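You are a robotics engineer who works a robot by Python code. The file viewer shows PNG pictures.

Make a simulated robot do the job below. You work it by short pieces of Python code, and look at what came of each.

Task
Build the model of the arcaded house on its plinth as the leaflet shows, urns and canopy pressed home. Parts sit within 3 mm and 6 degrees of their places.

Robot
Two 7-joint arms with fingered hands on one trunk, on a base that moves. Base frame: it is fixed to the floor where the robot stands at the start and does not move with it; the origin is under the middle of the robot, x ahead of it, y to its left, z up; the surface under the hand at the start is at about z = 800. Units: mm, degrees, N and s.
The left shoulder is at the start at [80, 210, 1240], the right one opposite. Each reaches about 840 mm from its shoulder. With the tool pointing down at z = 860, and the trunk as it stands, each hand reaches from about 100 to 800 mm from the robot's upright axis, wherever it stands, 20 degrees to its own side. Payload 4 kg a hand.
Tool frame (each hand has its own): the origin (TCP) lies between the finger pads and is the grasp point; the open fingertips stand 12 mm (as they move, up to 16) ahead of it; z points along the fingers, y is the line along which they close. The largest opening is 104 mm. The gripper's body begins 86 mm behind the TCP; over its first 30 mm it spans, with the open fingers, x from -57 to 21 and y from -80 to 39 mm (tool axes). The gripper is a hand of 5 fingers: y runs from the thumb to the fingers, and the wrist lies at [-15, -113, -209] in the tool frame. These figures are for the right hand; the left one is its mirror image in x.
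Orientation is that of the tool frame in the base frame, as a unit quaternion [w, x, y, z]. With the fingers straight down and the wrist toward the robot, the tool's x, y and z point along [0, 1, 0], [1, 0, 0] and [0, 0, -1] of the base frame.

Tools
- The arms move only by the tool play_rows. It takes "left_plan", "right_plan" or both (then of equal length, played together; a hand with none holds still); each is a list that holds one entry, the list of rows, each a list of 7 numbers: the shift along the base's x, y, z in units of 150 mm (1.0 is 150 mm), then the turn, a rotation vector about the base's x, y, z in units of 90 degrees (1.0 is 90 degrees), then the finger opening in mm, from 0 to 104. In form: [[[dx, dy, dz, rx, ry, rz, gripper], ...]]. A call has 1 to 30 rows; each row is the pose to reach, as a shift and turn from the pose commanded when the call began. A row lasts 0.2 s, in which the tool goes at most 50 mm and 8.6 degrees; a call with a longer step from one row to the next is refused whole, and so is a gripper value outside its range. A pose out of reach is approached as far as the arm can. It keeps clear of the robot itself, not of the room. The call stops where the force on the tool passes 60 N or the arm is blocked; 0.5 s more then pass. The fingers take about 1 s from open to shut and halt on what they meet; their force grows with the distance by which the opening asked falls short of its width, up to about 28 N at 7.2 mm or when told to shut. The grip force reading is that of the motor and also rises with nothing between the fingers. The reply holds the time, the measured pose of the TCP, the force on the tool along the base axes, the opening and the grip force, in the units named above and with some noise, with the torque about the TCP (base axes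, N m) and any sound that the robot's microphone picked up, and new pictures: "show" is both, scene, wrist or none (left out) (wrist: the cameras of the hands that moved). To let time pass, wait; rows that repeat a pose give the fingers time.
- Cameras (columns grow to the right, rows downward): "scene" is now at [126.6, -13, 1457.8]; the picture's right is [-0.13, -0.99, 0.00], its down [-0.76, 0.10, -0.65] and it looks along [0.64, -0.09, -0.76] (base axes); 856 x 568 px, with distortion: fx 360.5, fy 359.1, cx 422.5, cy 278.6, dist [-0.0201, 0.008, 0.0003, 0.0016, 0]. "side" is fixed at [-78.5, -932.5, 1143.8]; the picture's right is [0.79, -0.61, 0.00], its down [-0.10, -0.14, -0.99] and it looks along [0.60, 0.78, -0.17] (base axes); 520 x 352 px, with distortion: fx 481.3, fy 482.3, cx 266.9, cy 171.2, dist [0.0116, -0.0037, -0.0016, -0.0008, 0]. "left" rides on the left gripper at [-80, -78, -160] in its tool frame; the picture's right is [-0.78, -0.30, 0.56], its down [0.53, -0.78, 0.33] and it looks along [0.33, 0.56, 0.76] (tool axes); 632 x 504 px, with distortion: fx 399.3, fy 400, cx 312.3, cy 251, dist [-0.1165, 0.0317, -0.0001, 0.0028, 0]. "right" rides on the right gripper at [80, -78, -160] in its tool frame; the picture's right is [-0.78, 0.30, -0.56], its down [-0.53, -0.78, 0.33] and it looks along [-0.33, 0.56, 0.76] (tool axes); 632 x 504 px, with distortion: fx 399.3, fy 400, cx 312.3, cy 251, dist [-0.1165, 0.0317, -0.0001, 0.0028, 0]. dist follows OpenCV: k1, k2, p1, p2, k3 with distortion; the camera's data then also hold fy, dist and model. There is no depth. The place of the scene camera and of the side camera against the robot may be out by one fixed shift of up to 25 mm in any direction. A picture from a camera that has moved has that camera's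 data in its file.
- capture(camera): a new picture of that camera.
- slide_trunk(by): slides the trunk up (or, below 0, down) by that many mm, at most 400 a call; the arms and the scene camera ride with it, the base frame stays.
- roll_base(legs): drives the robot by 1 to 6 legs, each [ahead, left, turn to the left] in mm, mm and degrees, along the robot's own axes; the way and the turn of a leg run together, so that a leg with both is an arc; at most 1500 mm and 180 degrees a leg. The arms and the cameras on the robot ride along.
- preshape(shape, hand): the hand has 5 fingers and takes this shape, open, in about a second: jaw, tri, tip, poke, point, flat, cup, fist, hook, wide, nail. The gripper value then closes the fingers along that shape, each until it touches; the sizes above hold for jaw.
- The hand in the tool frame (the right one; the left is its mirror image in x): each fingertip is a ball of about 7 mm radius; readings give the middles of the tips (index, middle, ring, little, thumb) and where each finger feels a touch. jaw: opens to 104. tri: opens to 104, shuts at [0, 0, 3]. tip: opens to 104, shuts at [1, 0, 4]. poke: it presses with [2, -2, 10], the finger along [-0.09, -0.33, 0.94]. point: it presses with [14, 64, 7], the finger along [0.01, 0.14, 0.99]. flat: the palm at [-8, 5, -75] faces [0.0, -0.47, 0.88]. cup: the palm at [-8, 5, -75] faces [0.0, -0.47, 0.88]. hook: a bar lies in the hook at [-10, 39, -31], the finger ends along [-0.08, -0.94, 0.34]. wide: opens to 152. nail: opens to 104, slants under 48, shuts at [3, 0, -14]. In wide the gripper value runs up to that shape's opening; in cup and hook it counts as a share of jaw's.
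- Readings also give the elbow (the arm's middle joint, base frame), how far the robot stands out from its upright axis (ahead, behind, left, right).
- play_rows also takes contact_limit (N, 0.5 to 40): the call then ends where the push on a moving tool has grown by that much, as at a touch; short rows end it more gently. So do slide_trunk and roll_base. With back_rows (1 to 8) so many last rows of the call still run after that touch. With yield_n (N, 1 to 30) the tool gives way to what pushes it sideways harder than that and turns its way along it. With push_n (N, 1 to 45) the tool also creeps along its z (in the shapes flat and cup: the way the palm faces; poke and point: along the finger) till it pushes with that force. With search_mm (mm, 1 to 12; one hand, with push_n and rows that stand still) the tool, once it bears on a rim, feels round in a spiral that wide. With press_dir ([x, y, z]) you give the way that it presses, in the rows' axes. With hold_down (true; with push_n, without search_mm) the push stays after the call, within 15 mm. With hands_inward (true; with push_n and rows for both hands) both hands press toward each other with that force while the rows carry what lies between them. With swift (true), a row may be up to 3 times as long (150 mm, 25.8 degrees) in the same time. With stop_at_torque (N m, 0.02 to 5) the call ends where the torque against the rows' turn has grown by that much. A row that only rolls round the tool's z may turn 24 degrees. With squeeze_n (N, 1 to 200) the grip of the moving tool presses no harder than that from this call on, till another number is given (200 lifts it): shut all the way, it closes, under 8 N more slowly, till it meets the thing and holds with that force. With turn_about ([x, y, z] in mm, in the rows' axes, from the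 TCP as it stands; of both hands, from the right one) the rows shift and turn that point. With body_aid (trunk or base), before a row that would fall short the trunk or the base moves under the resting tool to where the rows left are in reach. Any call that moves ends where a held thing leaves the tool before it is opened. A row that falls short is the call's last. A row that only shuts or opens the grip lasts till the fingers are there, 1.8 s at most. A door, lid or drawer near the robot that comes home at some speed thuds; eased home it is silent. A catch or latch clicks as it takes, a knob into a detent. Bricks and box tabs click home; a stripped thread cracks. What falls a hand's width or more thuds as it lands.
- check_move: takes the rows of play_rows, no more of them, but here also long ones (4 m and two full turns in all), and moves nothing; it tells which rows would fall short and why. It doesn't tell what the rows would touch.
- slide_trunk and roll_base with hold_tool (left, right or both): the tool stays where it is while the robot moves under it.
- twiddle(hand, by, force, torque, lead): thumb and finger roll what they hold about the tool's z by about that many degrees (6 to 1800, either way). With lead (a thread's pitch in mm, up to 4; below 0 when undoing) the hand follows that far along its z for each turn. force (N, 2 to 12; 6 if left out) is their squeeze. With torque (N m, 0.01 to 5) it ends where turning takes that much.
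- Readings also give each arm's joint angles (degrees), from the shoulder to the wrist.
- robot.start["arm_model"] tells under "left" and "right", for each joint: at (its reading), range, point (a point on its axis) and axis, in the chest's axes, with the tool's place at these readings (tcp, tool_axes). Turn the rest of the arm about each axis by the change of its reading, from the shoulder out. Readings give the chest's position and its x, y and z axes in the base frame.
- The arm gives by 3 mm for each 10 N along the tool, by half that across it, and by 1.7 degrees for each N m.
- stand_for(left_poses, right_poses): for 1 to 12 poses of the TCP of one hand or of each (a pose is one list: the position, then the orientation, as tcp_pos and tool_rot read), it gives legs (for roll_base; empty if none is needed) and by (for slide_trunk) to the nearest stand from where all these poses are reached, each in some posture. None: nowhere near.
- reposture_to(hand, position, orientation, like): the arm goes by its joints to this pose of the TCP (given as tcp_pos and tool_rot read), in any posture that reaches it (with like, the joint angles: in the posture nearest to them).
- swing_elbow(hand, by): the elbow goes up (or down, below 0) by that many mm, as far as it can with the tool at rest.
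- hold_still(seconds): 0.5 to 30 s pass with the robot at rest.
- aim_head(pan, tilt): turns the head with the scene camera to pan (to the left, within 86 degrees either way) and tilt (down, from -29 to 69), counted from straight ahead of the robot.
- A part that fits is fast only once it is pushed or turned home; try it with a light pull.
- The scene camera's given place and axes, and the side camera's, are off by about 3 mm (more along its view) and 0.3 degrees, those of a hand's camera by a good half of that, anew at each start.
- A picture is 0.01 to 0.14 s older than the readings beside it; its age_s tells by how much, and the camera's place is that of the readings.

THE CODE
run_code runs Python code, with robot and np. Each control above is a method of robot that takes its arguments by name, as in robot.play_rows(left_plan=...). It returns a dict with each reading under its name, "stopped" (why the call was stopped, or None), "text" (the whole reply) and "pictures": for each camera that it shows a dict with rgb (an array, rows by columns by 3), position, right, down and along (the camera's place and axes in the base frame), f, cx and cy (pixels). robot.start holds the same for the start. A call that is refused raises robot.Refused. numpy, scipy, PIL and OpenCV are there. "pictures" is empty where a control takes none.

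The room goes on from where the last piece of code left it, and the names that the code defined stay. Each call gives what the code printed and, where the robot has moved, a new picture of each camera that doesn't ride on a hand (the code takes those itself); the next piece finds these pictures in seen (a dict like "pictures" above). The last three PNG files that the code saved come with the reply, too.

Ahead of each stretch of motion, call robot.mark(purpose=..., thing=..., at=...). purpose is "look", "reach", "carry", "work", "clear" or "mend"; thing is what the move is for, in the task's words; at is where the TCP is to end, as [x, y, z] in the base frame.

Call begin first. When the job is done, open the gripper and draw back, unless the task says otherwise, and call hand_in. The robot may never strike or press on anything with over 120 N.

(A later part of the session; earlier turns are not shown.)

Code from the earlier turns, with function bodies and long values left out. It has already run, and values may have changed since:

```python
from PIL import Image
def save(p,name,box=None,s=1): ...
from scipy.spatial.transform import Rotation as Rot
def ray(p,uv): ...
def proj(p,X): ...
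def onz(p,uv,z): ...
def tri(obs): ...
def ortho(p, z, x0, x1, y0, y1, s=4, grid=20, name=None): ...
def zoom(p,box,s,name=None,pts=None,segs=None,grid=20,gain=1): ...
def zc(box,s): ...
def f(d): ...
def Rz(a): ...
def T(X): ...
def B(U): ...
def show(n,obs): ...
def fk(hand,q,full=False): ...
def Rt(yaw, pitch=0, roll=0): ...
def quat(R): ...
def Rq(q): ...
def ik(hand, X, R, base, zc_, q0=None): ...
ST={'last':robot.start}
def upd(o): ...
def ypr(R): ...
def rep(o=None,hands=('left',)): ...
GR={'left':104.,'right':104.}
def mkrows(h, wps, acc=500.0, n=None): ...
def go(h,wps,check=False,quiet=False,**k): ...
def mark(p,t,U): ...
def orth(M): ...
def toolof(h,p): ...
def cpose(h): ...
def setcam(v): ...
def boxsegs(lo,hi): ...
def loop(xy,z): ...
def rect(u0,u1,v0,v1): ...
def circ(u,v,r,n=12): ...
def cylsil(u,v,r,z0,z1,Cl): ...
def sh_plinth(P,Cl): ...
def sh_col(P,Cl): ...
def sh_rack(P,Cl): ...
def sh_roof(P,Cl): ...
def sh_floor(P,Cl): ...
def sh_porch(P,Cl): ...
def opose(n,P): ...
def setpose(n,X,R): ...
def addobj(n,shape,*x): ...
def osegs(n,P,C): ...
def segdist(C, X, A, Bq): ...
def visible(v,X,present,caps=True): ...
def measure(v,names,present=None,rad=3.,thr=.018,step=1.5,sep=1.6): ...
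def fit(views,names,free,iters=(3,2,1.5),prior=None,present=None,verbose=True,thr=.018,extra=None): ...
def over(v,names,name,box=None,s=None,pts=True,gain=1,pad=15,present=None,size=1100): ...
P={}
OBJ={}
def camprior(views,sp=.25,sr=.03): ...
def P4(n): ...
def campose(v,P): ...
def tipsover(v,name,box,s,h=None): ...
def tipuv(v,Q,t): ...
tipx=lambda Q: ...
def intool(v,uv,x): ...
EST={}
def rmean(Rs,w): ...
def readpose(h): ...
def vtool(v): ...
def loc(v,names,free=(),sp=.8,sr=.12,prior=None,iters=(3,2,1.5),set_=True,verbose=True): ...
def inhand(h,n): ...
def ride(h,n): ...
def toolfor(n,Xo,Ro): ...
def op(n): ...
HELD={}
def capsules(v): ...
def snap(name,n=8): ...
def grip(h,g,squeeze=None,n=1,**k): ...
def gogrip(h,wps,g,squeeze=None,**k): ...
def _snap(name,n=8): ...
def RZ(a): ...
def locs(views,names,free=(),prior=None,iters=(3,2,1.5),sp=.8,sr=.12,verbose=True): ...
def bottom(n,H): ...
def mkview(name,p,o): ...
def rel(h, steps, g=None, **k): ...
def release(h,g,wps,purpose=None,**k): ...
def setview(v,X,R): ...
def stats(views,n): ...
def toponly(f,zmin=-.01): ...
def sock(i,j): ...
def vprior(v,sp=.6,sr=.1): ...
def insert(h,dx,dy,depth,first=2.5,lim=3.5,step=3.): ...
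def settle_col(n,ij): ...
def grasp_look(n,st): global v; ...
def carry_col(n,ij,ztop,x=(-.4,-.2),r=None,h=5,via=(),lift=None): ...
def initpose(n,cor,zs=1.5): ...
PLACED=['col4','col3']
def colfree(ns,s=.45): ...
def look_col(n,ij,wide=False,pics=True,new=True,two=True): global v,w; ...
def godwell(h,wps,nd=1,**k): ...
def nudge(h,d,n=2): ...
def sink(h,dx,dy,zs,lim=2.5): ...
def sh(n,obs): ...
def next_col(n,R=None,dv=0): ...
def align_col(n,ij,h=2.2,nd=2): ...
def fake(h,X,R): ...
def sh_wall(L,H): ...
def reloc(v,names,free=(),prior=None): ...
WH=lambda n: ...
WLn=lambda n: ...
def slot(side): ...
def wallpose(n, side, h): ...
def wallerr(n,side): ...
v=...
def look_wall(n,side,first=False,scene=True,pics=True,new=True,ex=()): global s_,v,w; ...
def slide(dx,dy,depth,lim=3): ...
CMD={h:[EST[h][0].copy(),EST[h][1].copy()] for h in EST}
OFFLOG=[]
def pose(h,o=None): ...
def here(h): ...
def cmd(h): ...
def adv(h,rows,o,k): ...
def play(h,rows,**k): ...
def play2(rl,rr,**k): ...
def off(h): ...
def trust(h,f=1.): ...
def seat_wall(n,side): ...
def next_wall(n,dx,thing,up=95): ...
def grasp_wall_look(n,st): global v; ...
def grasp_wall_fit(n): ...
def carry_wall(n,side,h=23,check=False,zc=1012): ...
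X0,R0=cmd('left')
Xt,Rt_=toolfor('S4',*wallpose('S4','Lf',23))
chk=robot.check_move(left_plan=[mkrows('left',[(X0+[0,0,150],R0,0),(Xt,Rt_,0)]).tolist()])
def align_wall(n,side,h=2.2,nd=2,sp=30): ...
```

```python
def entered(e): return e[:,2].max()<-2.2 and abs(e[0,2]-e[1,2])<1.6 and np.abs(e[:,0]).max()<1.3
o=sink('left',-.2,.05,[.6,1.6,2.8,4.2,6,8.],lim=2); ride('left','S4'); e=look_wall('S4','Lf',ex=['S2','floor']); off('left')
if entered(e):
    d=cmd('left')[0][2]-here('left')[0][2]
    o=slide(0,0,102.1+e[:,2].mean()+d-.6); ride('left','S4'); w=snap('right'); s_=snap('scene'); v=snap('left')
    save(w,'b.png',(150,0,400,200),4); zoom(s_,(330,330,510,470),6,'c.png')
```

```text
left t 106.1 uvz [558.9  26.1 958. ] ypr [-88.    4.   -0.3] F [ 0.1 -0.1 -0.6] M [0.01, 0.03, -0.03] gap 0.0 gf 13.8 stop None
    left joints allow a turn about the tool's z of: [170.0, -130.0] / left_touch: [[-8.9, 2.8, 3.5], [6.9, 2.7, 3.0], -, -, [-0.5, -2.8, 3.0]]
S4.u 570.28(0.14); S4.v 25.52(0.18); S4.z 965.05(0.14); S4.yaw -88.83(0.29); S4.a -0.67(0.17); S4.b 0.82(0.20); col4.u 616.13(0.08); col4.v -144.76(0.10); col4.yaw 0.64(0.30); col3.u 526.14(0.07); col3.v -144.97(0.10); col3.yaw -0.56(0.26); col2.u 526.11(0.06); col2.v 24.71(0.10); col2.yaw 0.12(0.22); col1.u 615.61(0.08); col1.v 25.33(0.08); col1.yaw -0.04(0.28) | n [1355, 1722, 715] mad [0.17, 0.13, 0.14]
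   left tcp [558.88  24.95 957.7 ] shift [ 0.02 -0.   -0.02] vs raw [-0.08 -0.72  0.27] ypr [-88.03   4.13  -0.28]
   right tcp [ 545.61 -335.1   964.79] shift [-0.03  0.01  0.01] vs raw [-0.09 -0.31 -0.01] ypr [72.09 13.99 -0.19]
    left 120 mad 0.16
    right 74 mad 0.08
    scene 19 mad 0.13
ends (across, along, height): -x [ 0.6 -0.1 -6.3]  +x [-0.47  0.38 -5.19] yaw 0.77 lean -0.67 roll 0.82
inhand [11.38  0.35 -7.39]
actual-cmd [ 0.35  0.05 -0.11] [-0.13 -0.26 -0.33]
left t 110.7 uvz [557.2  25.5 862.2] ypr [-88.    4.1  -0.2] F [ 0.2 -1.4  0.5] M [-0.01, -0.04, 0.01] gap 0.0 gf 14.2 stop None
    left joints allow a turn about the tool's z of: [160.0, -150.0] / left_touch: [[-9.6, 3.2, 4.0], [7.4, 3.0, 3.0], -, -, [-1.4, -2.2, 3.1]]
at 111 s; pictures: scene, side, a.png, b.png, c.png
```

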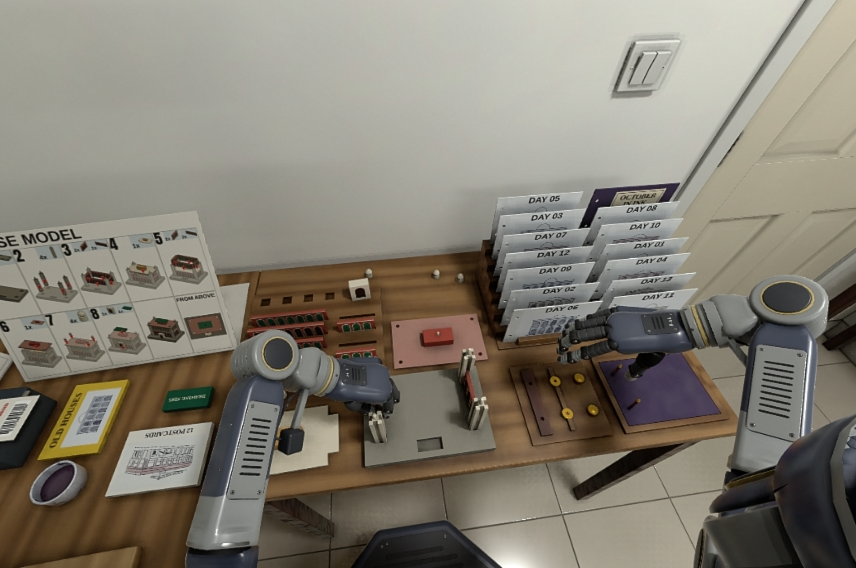

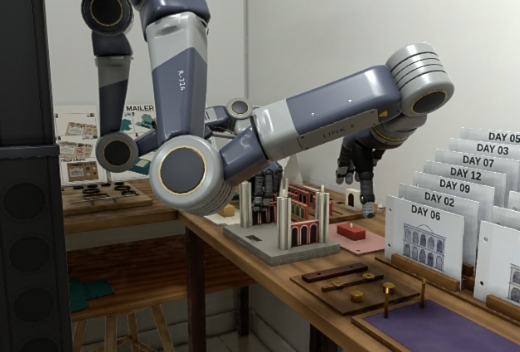

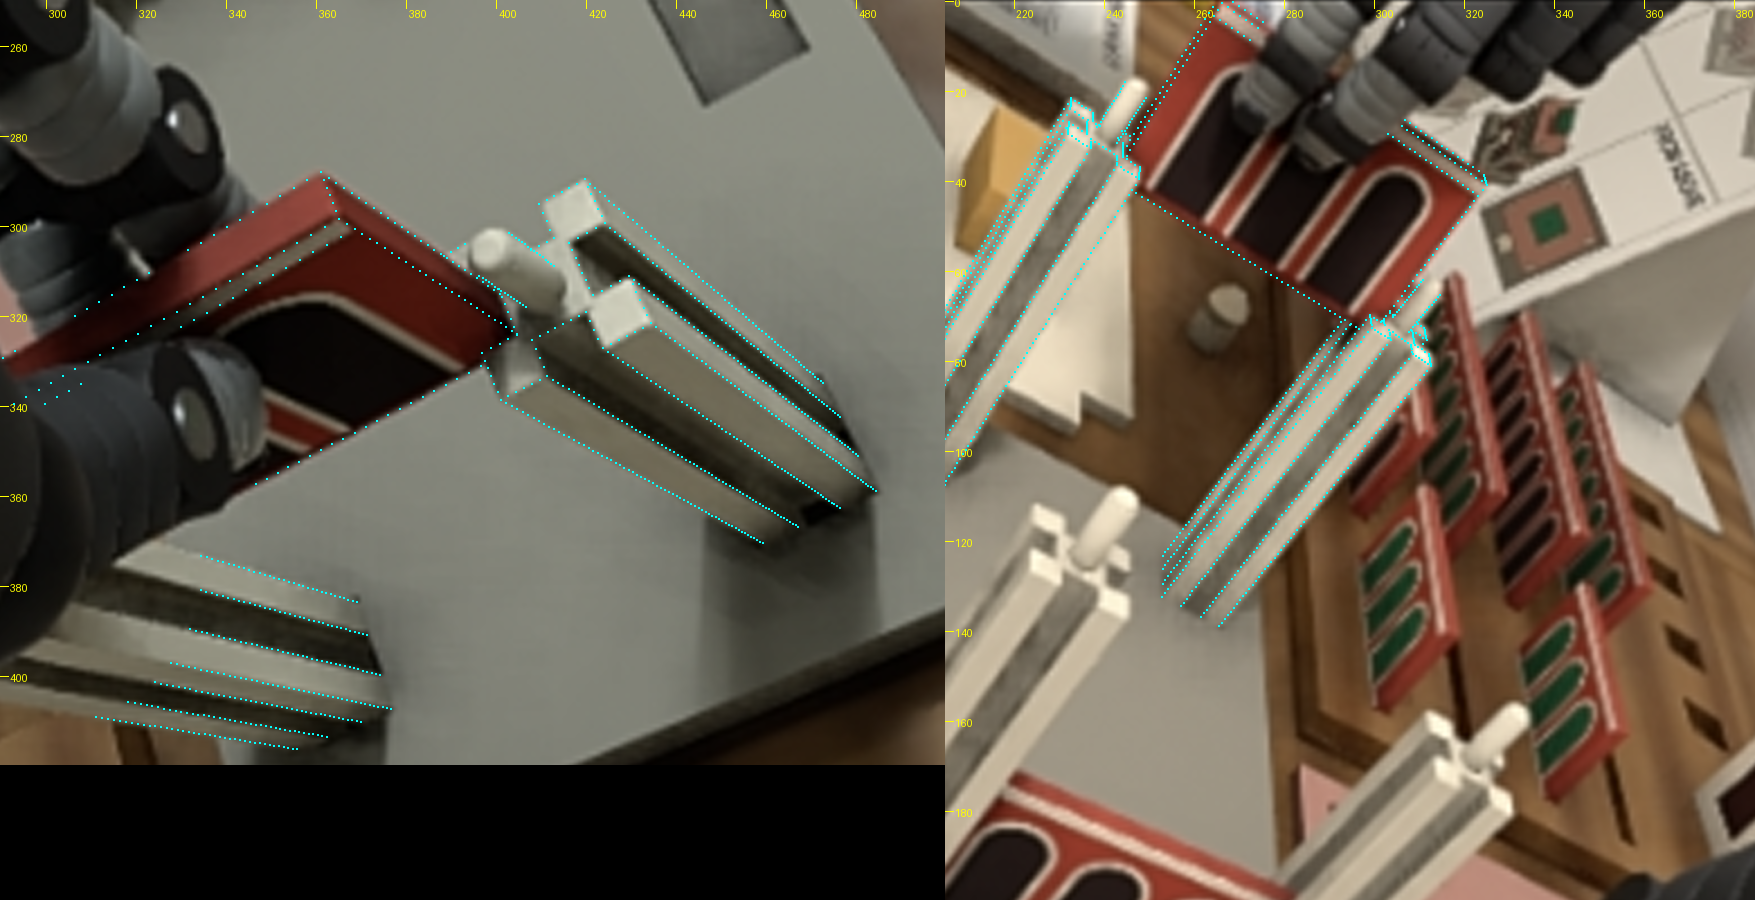

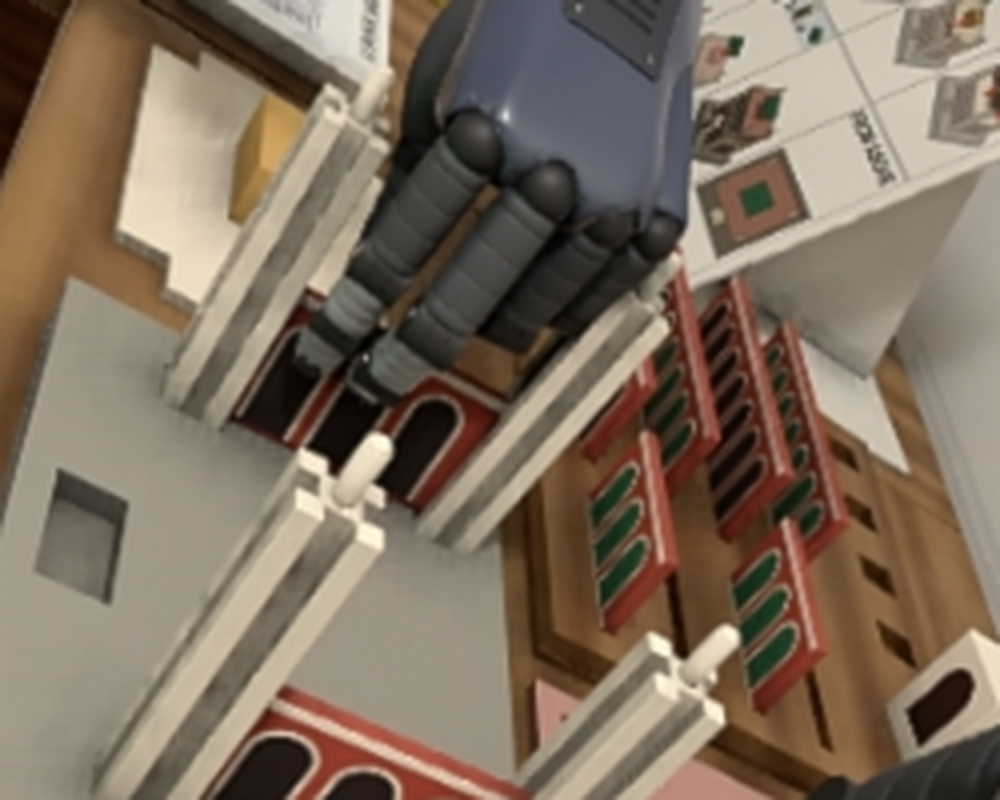

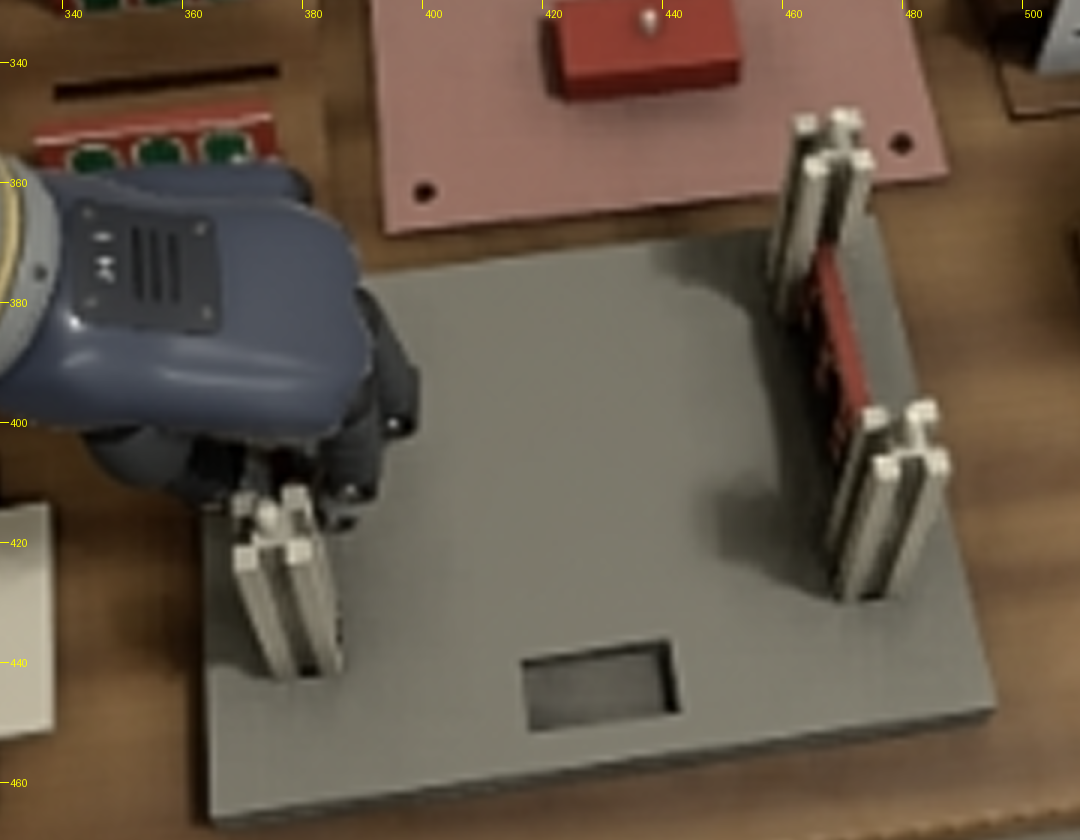

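```python
seat_wall('S4','Lf')
next_wall('L3',0,'long ground floor wall')
v=snap('left'); reloc(v,['porch','S1','S3','L4','L2','rack']); off('left'); grasp_wall_fit('L3'); over(v,['L3','L4','L2','S3','S1'],'a.png',box=(240,150,632,480),s=3)
```

```text
23
left t 118.6 uvz [762.7 211.7 853. ] ypr [0.  0.4 0.5] F [0.7 1.3 0.1] M [-0.05, 0.0, -0.03] gap 0.0 gf 14.1 stop None
    left joints allow a turn about the tool's z of: [110.0, -130.0] / left_touch: [[-8.0, 3.1, 4.6], [9.5, 3.5, 4.7], -, -, [0.5, -2.6, 2.9]]
[[-8.6, 7.0, 5.9], [8.6, 6.9, 4.6], [26.0, -6.9, -59.6], [36.4, -6.9, -66.1], [-0.7, -9.0, 2.6]] [-1.1   1.45  2.5 ]
 | n [392] mad [0.23]
   left tcp [762.92 211.5  852.47] shift [ 0.    0.   -0.01] vs raw [0.1  0.16 0.06] ypr [0.01 0.26 0.4 ]
actual-cmd [-1.    1.61  2.56] [ 0.4  -0.26  0.01]
n 62 mad 0.09 L3.u 762.92(0.19); L3.v 209.84(0.24); L3.z 853.64(0.30); L3.yaw -0.17(0.20); L3.a 2.01(2.03); L3.b -0.02(0.28)
[-1.66  0.01 -1.17]
at 119 s; pictures: scene, side, a.png
```

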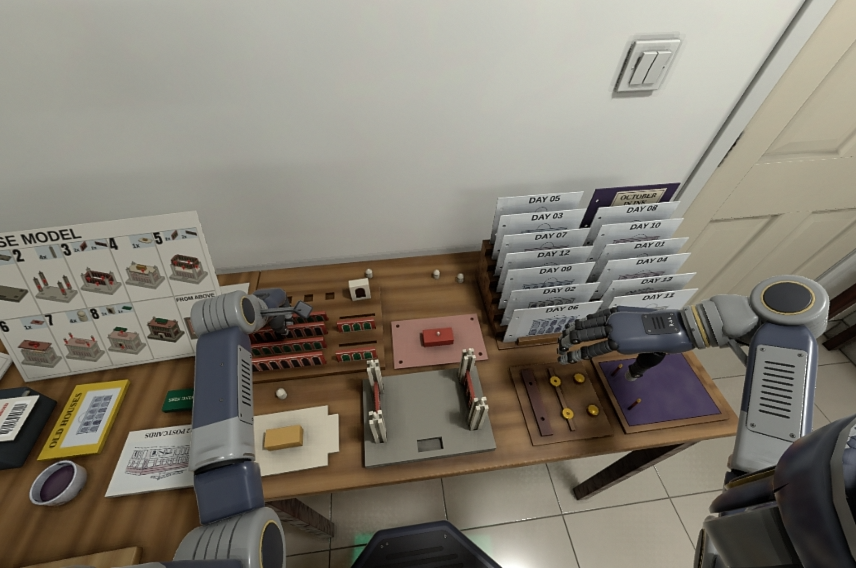

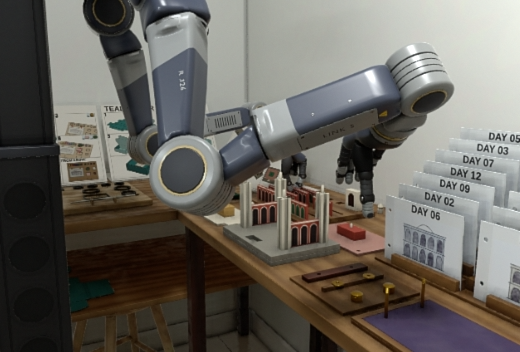

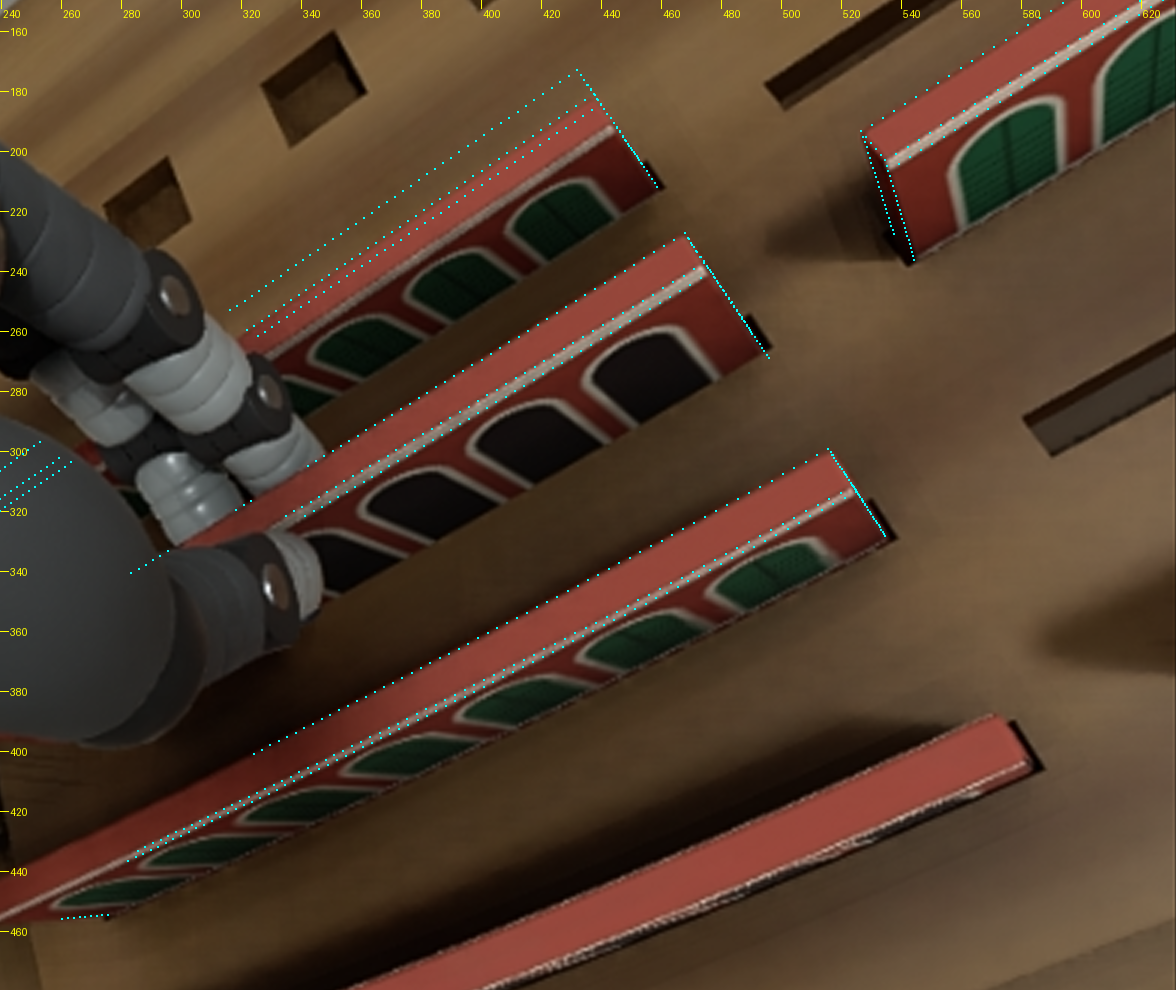

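```python
P['L3.a']=1.5; HELD['L3']=inhand('left','L3'); trust('left',.7)
carry_wall('L3','far',h=24); e=look_wall('L3','far',first=True,ex=['S2','S4']); off('left')
over(v,['L3']+PLACED,'b.png',box=(240,150,632,480),s=3)
```

```text
left t 122.6 uvz [616.2 -57.9 993.6] ypr [0.  1.8 0.7] F [ 0.4  0.6 -0.6] M [-0.02, 0.02, -0.01] gap 0.0 gf 13.8 stop None
    left joints allow a turn about the tool's z of: [240.0, -160.0] / left_mean force: [-0.02, -0.25, -0.39] / left_touch: [[-9.4, 2.2, 3.6], [9.0, 3.6, 3.0], -, -, [0.8, -3.6, 3.3]]
[ 1.02 -0.87 -0.52] [-46.7, 22.5, -2.9, 104.2, -28.0, -98.3, 38.0]
L3.u 614.38(0.20); L3.v -64.30(0.21); L3.z 995.86(0.23); L3.yaw 0.28(0.12); L3.a -1.35(0.20); L3.b 2.07(0.20); col4.u 616.21(0.09); col4.v -144.55(0.08); col4.yaw 0.70(0.26); col3.u 526.25(0.08); col3.v -145.04(0.08); col3.yaw -0.46(0.24); col2.u 525.88(0.10); col2.v 24.73(0.15); col2.yaw -0.10(0.37); col1.u 615.69(0.09); col1.v 25.27(0.14); col1.yaw -0.08(0.30) | n [958, 1772, 183] mad [0.21, 0.15, 0.13]
   left tcp [615.72 -58.84 993.5 ] shift [ 0.16  0.15 -0.06] vs raw [-1.18  0.09  0.3 ] ypr [0.23 2.08 0.65]
   right tcp [ 545.96 -334.73  964.49] shift [ 0.27  0.15 -0.2 ] vs raw [0.47 0.29 0.19] ypr [72.11 13.95 -0.18]
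    left 68 mad 0.40
    right 183 mad 0.23
    scene 0 
ends (across, along, height): -x [-0.22 -2.8  22.08]  +x [-0.64 -2.93 27.96] yaw 0.10 lean -1.35 roll 2.07
inhand [-5.43 -1.27 -2.47]
actual-cmd [-0.17 -0.78 -0.22] [ 0.25 -0.32 -0.11]
at 123 s; pictures: scene, side, a.png, b.png
```

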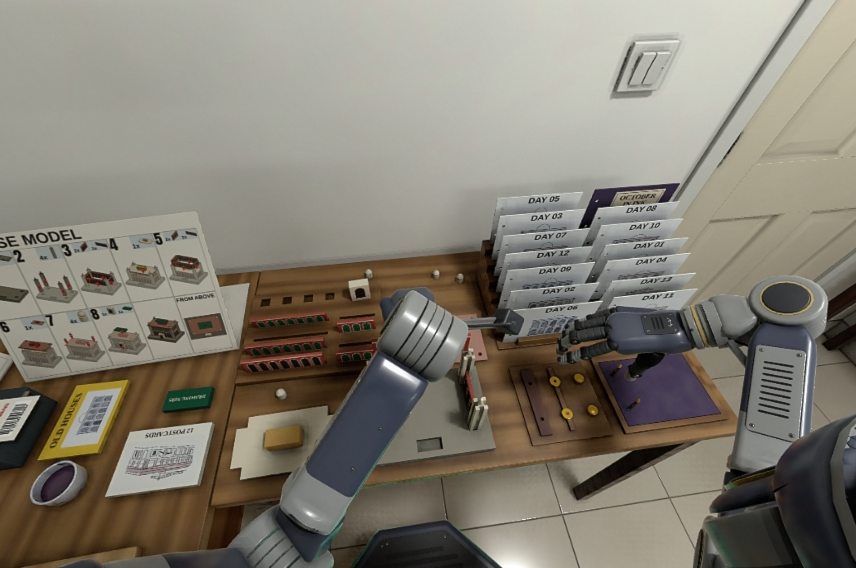

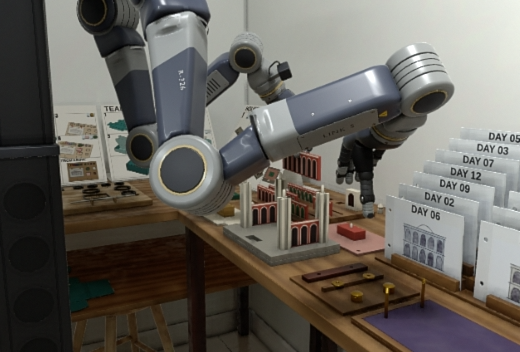

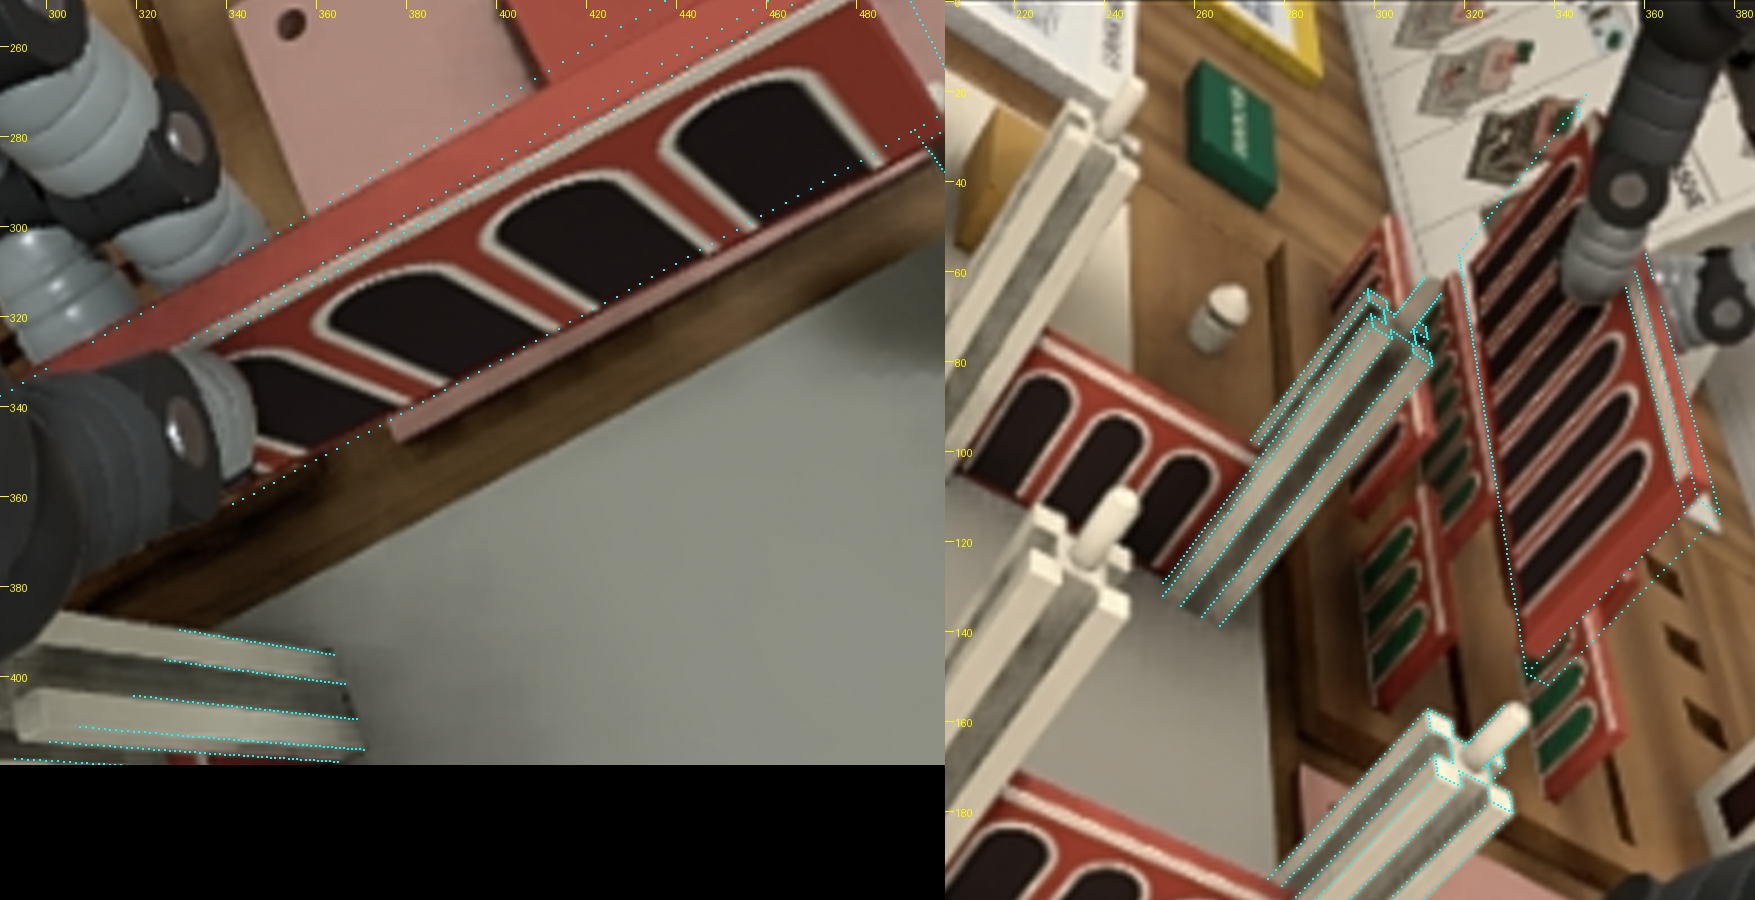

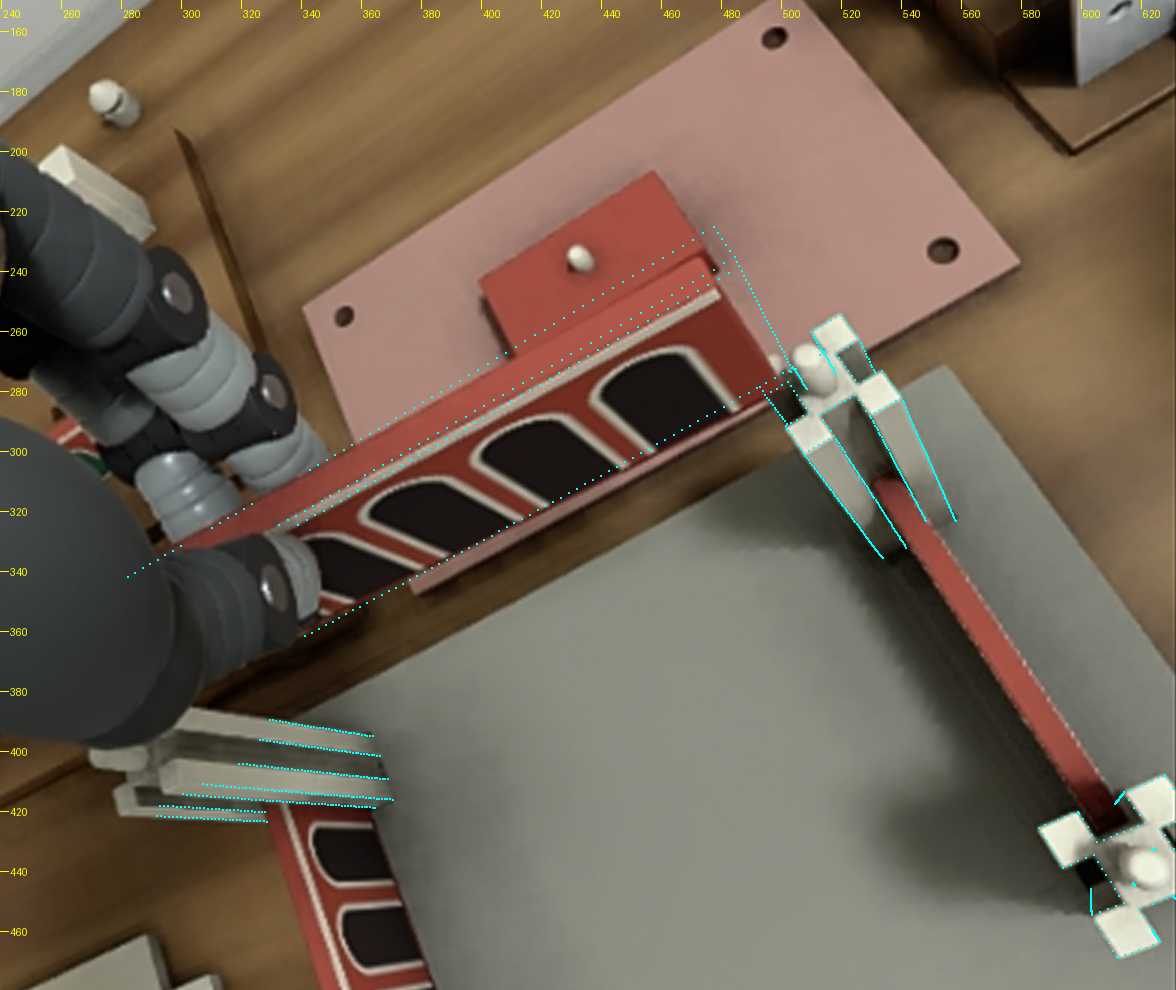

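```python
import inspect
import types
out=[]
for k,f in list(globals().items()):
    if isinstance(f,types.FunctionType):
        out.append(k+str(inspect.signature(f)))
print('; '.join(out))
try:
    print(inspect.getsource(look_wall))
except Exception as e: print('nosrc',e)
print({k:round(float(x),2) for k,x in P.items() if not (k[0] in 'v' and k[1].isdigit())})
print(list(OBJ))
```

```text
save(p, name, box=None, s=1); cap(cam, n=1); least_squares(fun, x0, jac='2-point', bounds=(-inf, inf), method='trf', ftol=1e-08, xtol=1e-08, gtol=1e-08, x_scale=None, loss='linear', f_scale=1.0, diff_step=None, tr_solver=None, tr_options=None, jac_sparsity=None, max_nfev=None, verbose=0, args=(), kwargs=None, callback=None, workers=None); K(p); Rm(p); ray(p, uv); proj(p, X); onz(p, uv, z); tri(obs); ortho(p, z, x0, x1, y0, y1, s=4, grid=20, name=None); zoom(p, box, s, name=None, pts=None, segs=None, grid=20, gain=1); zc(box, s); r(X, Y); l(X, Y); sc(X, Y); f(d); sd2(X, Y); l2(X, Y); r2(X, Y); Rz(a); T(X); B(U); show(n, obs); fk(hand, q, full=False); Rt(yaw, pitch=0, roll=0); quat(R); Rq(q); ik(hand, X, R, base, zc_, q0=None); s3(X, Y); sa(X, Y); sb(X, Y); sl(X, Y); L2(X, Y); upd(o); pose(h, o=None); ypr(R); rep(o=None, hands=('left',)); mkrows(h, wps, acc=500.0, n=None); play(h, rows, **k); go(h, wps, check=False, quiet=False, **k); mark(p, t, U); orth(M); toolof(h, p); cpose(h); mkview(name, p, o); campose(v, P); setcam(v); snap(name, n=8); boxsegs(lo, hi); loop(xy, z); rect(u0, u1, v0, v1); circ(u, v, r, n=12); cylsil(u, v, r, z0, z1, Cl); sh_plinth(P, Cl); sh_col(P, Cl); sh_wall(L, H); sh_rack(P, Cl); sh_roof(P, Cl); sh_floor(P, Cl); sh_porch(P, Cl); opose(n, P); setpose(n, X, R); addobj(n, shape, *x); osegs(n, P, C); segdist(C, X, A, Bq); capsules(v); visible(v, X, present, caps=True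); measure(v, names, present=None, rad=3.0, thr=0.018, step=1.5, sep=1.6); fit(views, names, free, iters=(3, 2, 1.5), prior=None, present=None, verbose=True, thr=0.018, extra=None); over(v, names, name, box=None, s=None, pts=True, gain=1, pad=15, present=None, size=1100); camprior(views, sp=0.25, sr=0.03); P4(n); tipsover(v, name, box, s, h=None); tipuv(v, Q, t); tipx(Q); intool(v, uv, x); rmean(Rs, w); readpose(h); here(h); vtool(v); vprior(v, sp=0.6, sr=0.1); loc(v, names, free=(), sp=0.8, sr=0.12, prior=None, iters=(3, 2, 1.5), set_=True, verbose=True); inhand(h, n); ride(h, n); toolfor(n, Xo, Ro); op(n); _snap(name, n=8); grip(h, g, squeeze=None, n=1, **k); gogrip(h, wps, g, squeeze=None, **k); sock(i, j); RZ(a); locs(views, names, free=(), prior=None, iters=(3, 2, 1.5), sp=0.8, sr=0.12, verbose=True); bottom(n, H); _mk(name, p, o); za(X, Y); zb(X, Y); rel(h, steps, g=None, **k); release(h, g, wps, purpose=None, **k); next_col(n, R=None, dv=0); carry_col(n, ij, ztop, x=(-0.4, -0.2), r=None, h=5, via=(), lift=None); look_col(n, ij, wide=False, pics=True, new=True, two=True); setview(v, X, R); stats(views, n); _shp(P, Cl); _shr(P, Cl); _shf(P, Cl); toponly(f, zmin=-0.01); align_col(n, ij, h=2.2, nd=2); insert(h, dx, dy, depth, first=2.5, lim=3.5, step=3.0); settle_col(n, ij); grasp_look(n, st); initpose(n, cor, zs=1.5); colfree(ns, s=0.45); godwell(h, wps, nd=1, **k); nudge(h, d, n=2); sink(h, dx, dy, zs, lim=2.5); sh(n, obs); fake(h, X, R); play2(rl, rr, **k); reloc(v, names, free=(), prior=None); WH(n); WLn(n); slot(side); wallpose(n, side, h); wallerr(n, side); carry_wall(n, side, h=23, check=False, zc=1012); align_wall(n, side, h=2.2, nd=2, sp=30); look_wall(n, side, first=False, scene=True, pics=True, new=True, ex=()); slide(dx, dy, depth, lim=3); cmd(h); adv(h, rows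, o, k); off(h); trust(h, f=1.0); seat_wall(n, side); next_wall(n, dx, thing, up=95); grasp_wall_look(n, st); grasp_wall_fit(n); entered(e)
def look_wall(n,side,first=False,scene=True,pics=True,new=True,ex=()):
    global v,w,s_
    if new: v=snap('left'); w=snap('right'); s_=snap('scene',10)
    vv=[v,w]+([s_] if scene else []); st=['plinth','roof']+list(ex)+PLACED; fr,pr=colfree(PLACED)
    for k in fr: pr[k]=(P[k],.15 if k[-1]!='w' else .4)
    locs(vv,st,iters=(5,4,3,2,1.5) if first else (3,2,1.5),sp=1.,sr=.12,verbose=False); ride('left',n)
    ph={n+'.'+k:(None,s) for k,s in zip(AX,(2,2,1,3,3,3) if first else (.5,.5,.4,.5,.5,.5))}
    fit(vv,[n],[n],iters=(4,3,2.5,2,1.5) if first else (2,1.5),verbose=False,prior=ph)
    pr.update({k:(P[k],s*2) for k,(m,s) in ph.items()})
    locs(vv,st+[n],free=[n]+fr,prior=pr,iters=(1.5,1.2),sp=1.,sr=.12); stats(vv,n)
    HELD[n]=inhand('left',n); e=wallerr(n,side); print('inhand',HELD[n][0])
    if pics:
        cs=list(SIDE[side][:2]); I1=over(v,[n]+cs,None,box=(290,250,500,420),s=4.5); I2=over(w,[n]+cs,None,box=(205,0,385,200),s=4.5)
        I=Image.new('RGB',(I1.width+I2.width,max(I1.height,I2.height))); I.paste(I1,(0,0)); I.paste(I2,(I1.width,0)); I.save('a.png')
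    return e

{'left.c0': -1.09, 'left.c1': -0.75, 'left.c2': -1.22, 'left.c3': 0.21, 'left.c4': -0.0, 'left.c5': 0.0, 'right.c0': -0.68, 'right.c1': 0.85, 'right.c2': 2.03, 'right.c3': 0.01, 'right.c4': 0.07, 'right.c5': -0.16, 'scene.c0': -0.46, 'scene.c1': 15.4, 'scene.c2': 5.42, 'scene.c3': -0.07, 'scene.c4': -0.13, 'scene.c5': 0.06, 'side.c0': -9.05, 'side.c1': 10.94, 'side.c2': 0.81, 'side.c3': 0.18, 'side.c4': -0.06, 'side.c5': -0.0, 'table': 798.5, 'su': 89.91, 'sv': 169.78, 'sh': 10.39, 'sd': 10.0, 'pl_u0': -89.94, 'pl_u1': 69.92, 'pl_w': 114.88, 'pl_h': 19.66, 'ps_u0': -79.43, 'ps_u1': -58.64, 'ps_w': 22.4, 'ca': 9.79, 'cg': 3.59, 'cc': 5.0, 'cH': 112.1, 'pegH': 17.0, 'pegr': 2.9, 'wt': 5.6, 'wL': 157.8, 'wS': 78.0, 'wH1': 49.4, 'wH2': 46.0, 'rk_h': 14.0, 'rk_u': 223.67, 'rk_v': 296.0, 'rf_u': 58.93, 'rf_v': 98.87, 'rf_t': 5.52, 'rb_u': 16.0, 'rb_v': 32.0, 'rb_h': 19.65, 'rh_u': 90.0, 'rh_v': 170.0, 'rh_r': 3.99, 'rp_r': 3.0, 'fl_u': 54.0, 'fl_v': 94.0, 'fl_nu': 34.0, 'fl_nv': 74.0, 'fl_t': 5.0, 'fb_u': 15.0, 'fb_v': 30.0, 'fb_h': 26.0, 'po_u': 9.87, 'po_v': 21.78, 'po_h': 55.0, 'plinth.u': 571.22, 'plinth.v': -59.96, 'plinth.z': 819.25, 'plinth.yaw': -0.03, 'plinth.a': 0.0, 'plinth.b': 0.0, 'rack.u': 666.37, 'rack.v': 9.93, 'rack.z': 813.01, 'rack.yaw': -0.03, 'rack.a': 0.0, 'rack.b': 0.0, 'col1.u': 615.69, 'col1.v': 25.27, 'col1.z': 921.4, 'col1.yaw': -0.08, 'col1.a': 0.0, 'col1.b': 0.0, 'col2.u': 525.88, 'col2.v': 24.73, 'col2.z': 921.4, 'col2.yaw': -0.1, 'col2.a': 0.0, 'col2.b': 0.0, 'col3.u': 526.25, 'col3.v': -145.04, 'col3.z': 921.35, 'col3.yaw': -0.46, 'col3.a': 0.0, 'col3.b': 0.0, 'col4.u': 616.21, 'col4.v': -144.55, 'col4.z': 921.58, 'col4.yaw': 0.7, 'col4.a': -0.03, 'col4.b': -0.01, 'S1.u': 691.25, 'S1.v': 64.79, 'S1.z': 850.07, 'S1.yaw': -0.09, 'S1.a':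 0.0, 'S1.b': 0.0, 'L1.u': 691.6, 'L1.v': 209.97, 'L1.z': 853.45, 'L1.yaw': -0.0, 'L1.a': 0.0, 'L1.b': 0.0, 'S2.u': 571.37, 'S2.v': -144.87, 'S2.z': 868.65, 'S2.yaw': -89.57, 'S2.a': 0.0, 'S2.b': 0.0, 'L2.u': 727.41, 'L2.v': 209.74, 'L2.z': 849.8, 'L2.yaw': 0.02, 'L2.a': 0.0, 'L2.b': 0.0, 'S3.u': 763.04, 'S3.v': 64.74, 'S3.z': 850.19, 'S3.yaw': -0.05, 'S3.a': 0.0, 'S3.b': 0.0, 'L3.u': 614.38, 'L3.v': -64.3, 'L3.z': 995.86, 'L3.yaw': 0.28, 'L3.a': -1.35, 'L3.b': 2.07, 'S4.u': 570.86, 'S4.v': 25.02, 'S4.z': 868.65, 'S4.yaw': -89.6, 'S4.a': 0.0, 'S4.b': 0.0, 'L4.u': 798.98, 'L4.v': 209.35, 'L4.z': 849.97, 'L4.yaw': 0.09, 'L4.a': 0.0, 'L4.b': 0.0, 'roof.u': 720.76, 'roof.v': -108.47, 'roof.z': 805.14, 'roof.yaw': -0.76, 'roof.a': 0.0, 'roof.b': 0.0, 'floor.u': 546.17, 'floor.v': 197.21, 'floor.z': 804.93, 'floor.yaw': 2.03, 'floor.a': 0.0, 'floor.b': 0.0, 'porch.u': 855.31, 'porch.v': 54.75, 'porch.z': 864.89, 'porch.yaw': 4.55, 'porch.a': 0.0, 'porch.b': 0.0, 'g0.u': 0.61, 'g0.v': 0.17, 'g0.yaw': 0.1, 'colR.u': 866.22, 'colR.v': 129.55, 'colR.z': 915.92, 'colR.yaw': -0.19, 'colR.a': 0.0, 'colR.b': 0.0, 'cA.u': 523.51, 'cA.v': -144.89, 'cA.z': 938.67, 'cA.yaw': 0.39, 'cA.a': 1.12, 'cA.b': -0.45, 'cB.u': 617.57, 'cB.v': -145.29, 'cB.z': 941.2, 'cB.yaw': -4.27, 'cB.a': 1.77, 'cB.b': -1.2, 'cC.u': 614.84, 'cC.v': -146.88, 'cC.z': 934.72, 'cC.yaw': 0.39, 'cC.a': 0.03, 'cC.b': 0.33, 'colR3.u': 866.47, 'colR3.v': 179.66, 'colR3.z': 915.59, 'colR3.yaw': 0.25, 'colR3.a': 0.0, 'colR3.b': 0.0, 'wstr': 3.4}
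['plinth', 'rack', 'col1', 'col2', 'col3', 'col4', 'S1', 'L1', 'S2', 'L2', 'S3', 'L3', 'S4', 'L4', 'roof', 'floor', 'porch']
at 123 s; pictures: none, as the robot has not moved
```

```python
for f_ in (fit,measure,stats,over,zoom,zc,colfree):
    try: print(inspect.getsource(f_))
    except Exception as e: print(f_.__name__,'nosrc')
v=snap('left'); w=snap('right'); s_=snap('scene',10)
st=['plinth','roof']+PLACED
locs([v,w,s_],st,iters=(5,4,3,2,1.5),sp=1.,sr=.12)
Image.fromarray(v['rgb'] if 'rgb' in v else (v['lin']*255).astype('uint8')).resize((1264,1008),Image.LANCZOS).save('a.png')
Image.fromarray((w['lin']*255).astype('uint8')).resize((1264,1008),Image.LANCZOS).save('b.png')
print(v.keys())
```

```text
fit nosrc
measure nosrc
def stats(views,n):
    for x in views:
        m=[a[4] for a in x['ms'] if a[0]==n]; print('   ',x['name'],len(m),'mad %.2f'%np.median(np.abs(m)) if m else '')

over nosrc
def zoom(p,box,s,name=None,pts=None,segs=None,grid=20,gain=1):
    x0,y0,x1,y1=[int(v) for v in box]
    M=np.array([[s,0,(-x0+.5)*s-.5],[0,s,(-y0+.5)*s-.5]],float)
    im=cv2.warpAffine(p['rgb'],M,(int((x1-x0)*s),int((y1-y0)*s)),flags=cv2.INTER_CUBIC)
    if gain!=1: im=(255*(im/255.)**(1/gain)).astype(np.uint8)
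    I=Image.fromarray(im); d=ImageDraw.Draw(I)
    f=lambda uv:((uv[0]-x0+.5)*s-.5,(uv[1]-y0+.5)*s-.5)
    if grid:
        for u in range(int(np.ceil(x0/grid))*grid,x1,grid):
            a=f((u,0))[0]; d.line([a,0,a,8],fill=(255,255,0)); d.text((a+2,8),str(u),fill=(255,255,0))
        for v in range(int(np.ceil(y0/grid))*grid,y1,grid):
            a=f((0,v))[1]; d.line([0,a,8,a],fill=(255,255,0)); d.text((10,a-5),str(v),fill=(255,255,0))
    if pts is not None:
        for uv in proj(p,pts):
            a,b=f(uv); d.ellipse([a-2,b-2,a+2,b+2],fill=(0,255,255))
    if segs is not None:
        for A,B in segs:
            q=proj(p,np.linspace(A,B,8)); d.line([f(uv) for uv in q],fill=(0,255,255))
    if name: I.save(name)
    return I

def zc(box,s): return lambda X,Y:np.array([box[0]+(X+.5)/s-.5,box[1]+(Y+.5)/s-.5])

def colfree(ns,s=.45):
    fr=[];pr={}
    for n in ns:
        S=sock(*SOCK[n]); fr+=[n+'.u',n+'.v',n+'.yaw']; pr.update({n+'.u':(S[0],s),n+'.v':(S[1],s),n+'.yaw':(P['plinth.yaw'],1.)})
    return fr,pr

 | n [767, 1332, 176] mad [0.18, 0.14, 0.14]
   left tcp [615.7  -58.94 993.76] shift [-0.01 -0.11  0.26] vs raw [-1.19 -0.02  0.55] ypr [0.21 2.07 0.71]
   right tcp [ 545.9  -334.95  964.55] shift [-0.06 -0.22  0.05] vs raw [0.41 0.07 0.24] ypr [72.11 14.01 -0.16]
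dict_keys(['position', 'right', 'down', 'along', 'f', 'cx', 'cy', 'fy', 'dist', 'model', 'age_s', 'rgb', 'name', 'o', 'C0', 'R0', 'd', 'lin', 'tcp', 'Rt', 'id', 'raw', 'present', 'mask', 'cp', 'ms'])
at 123 s; pictures: a.png, b.png
```

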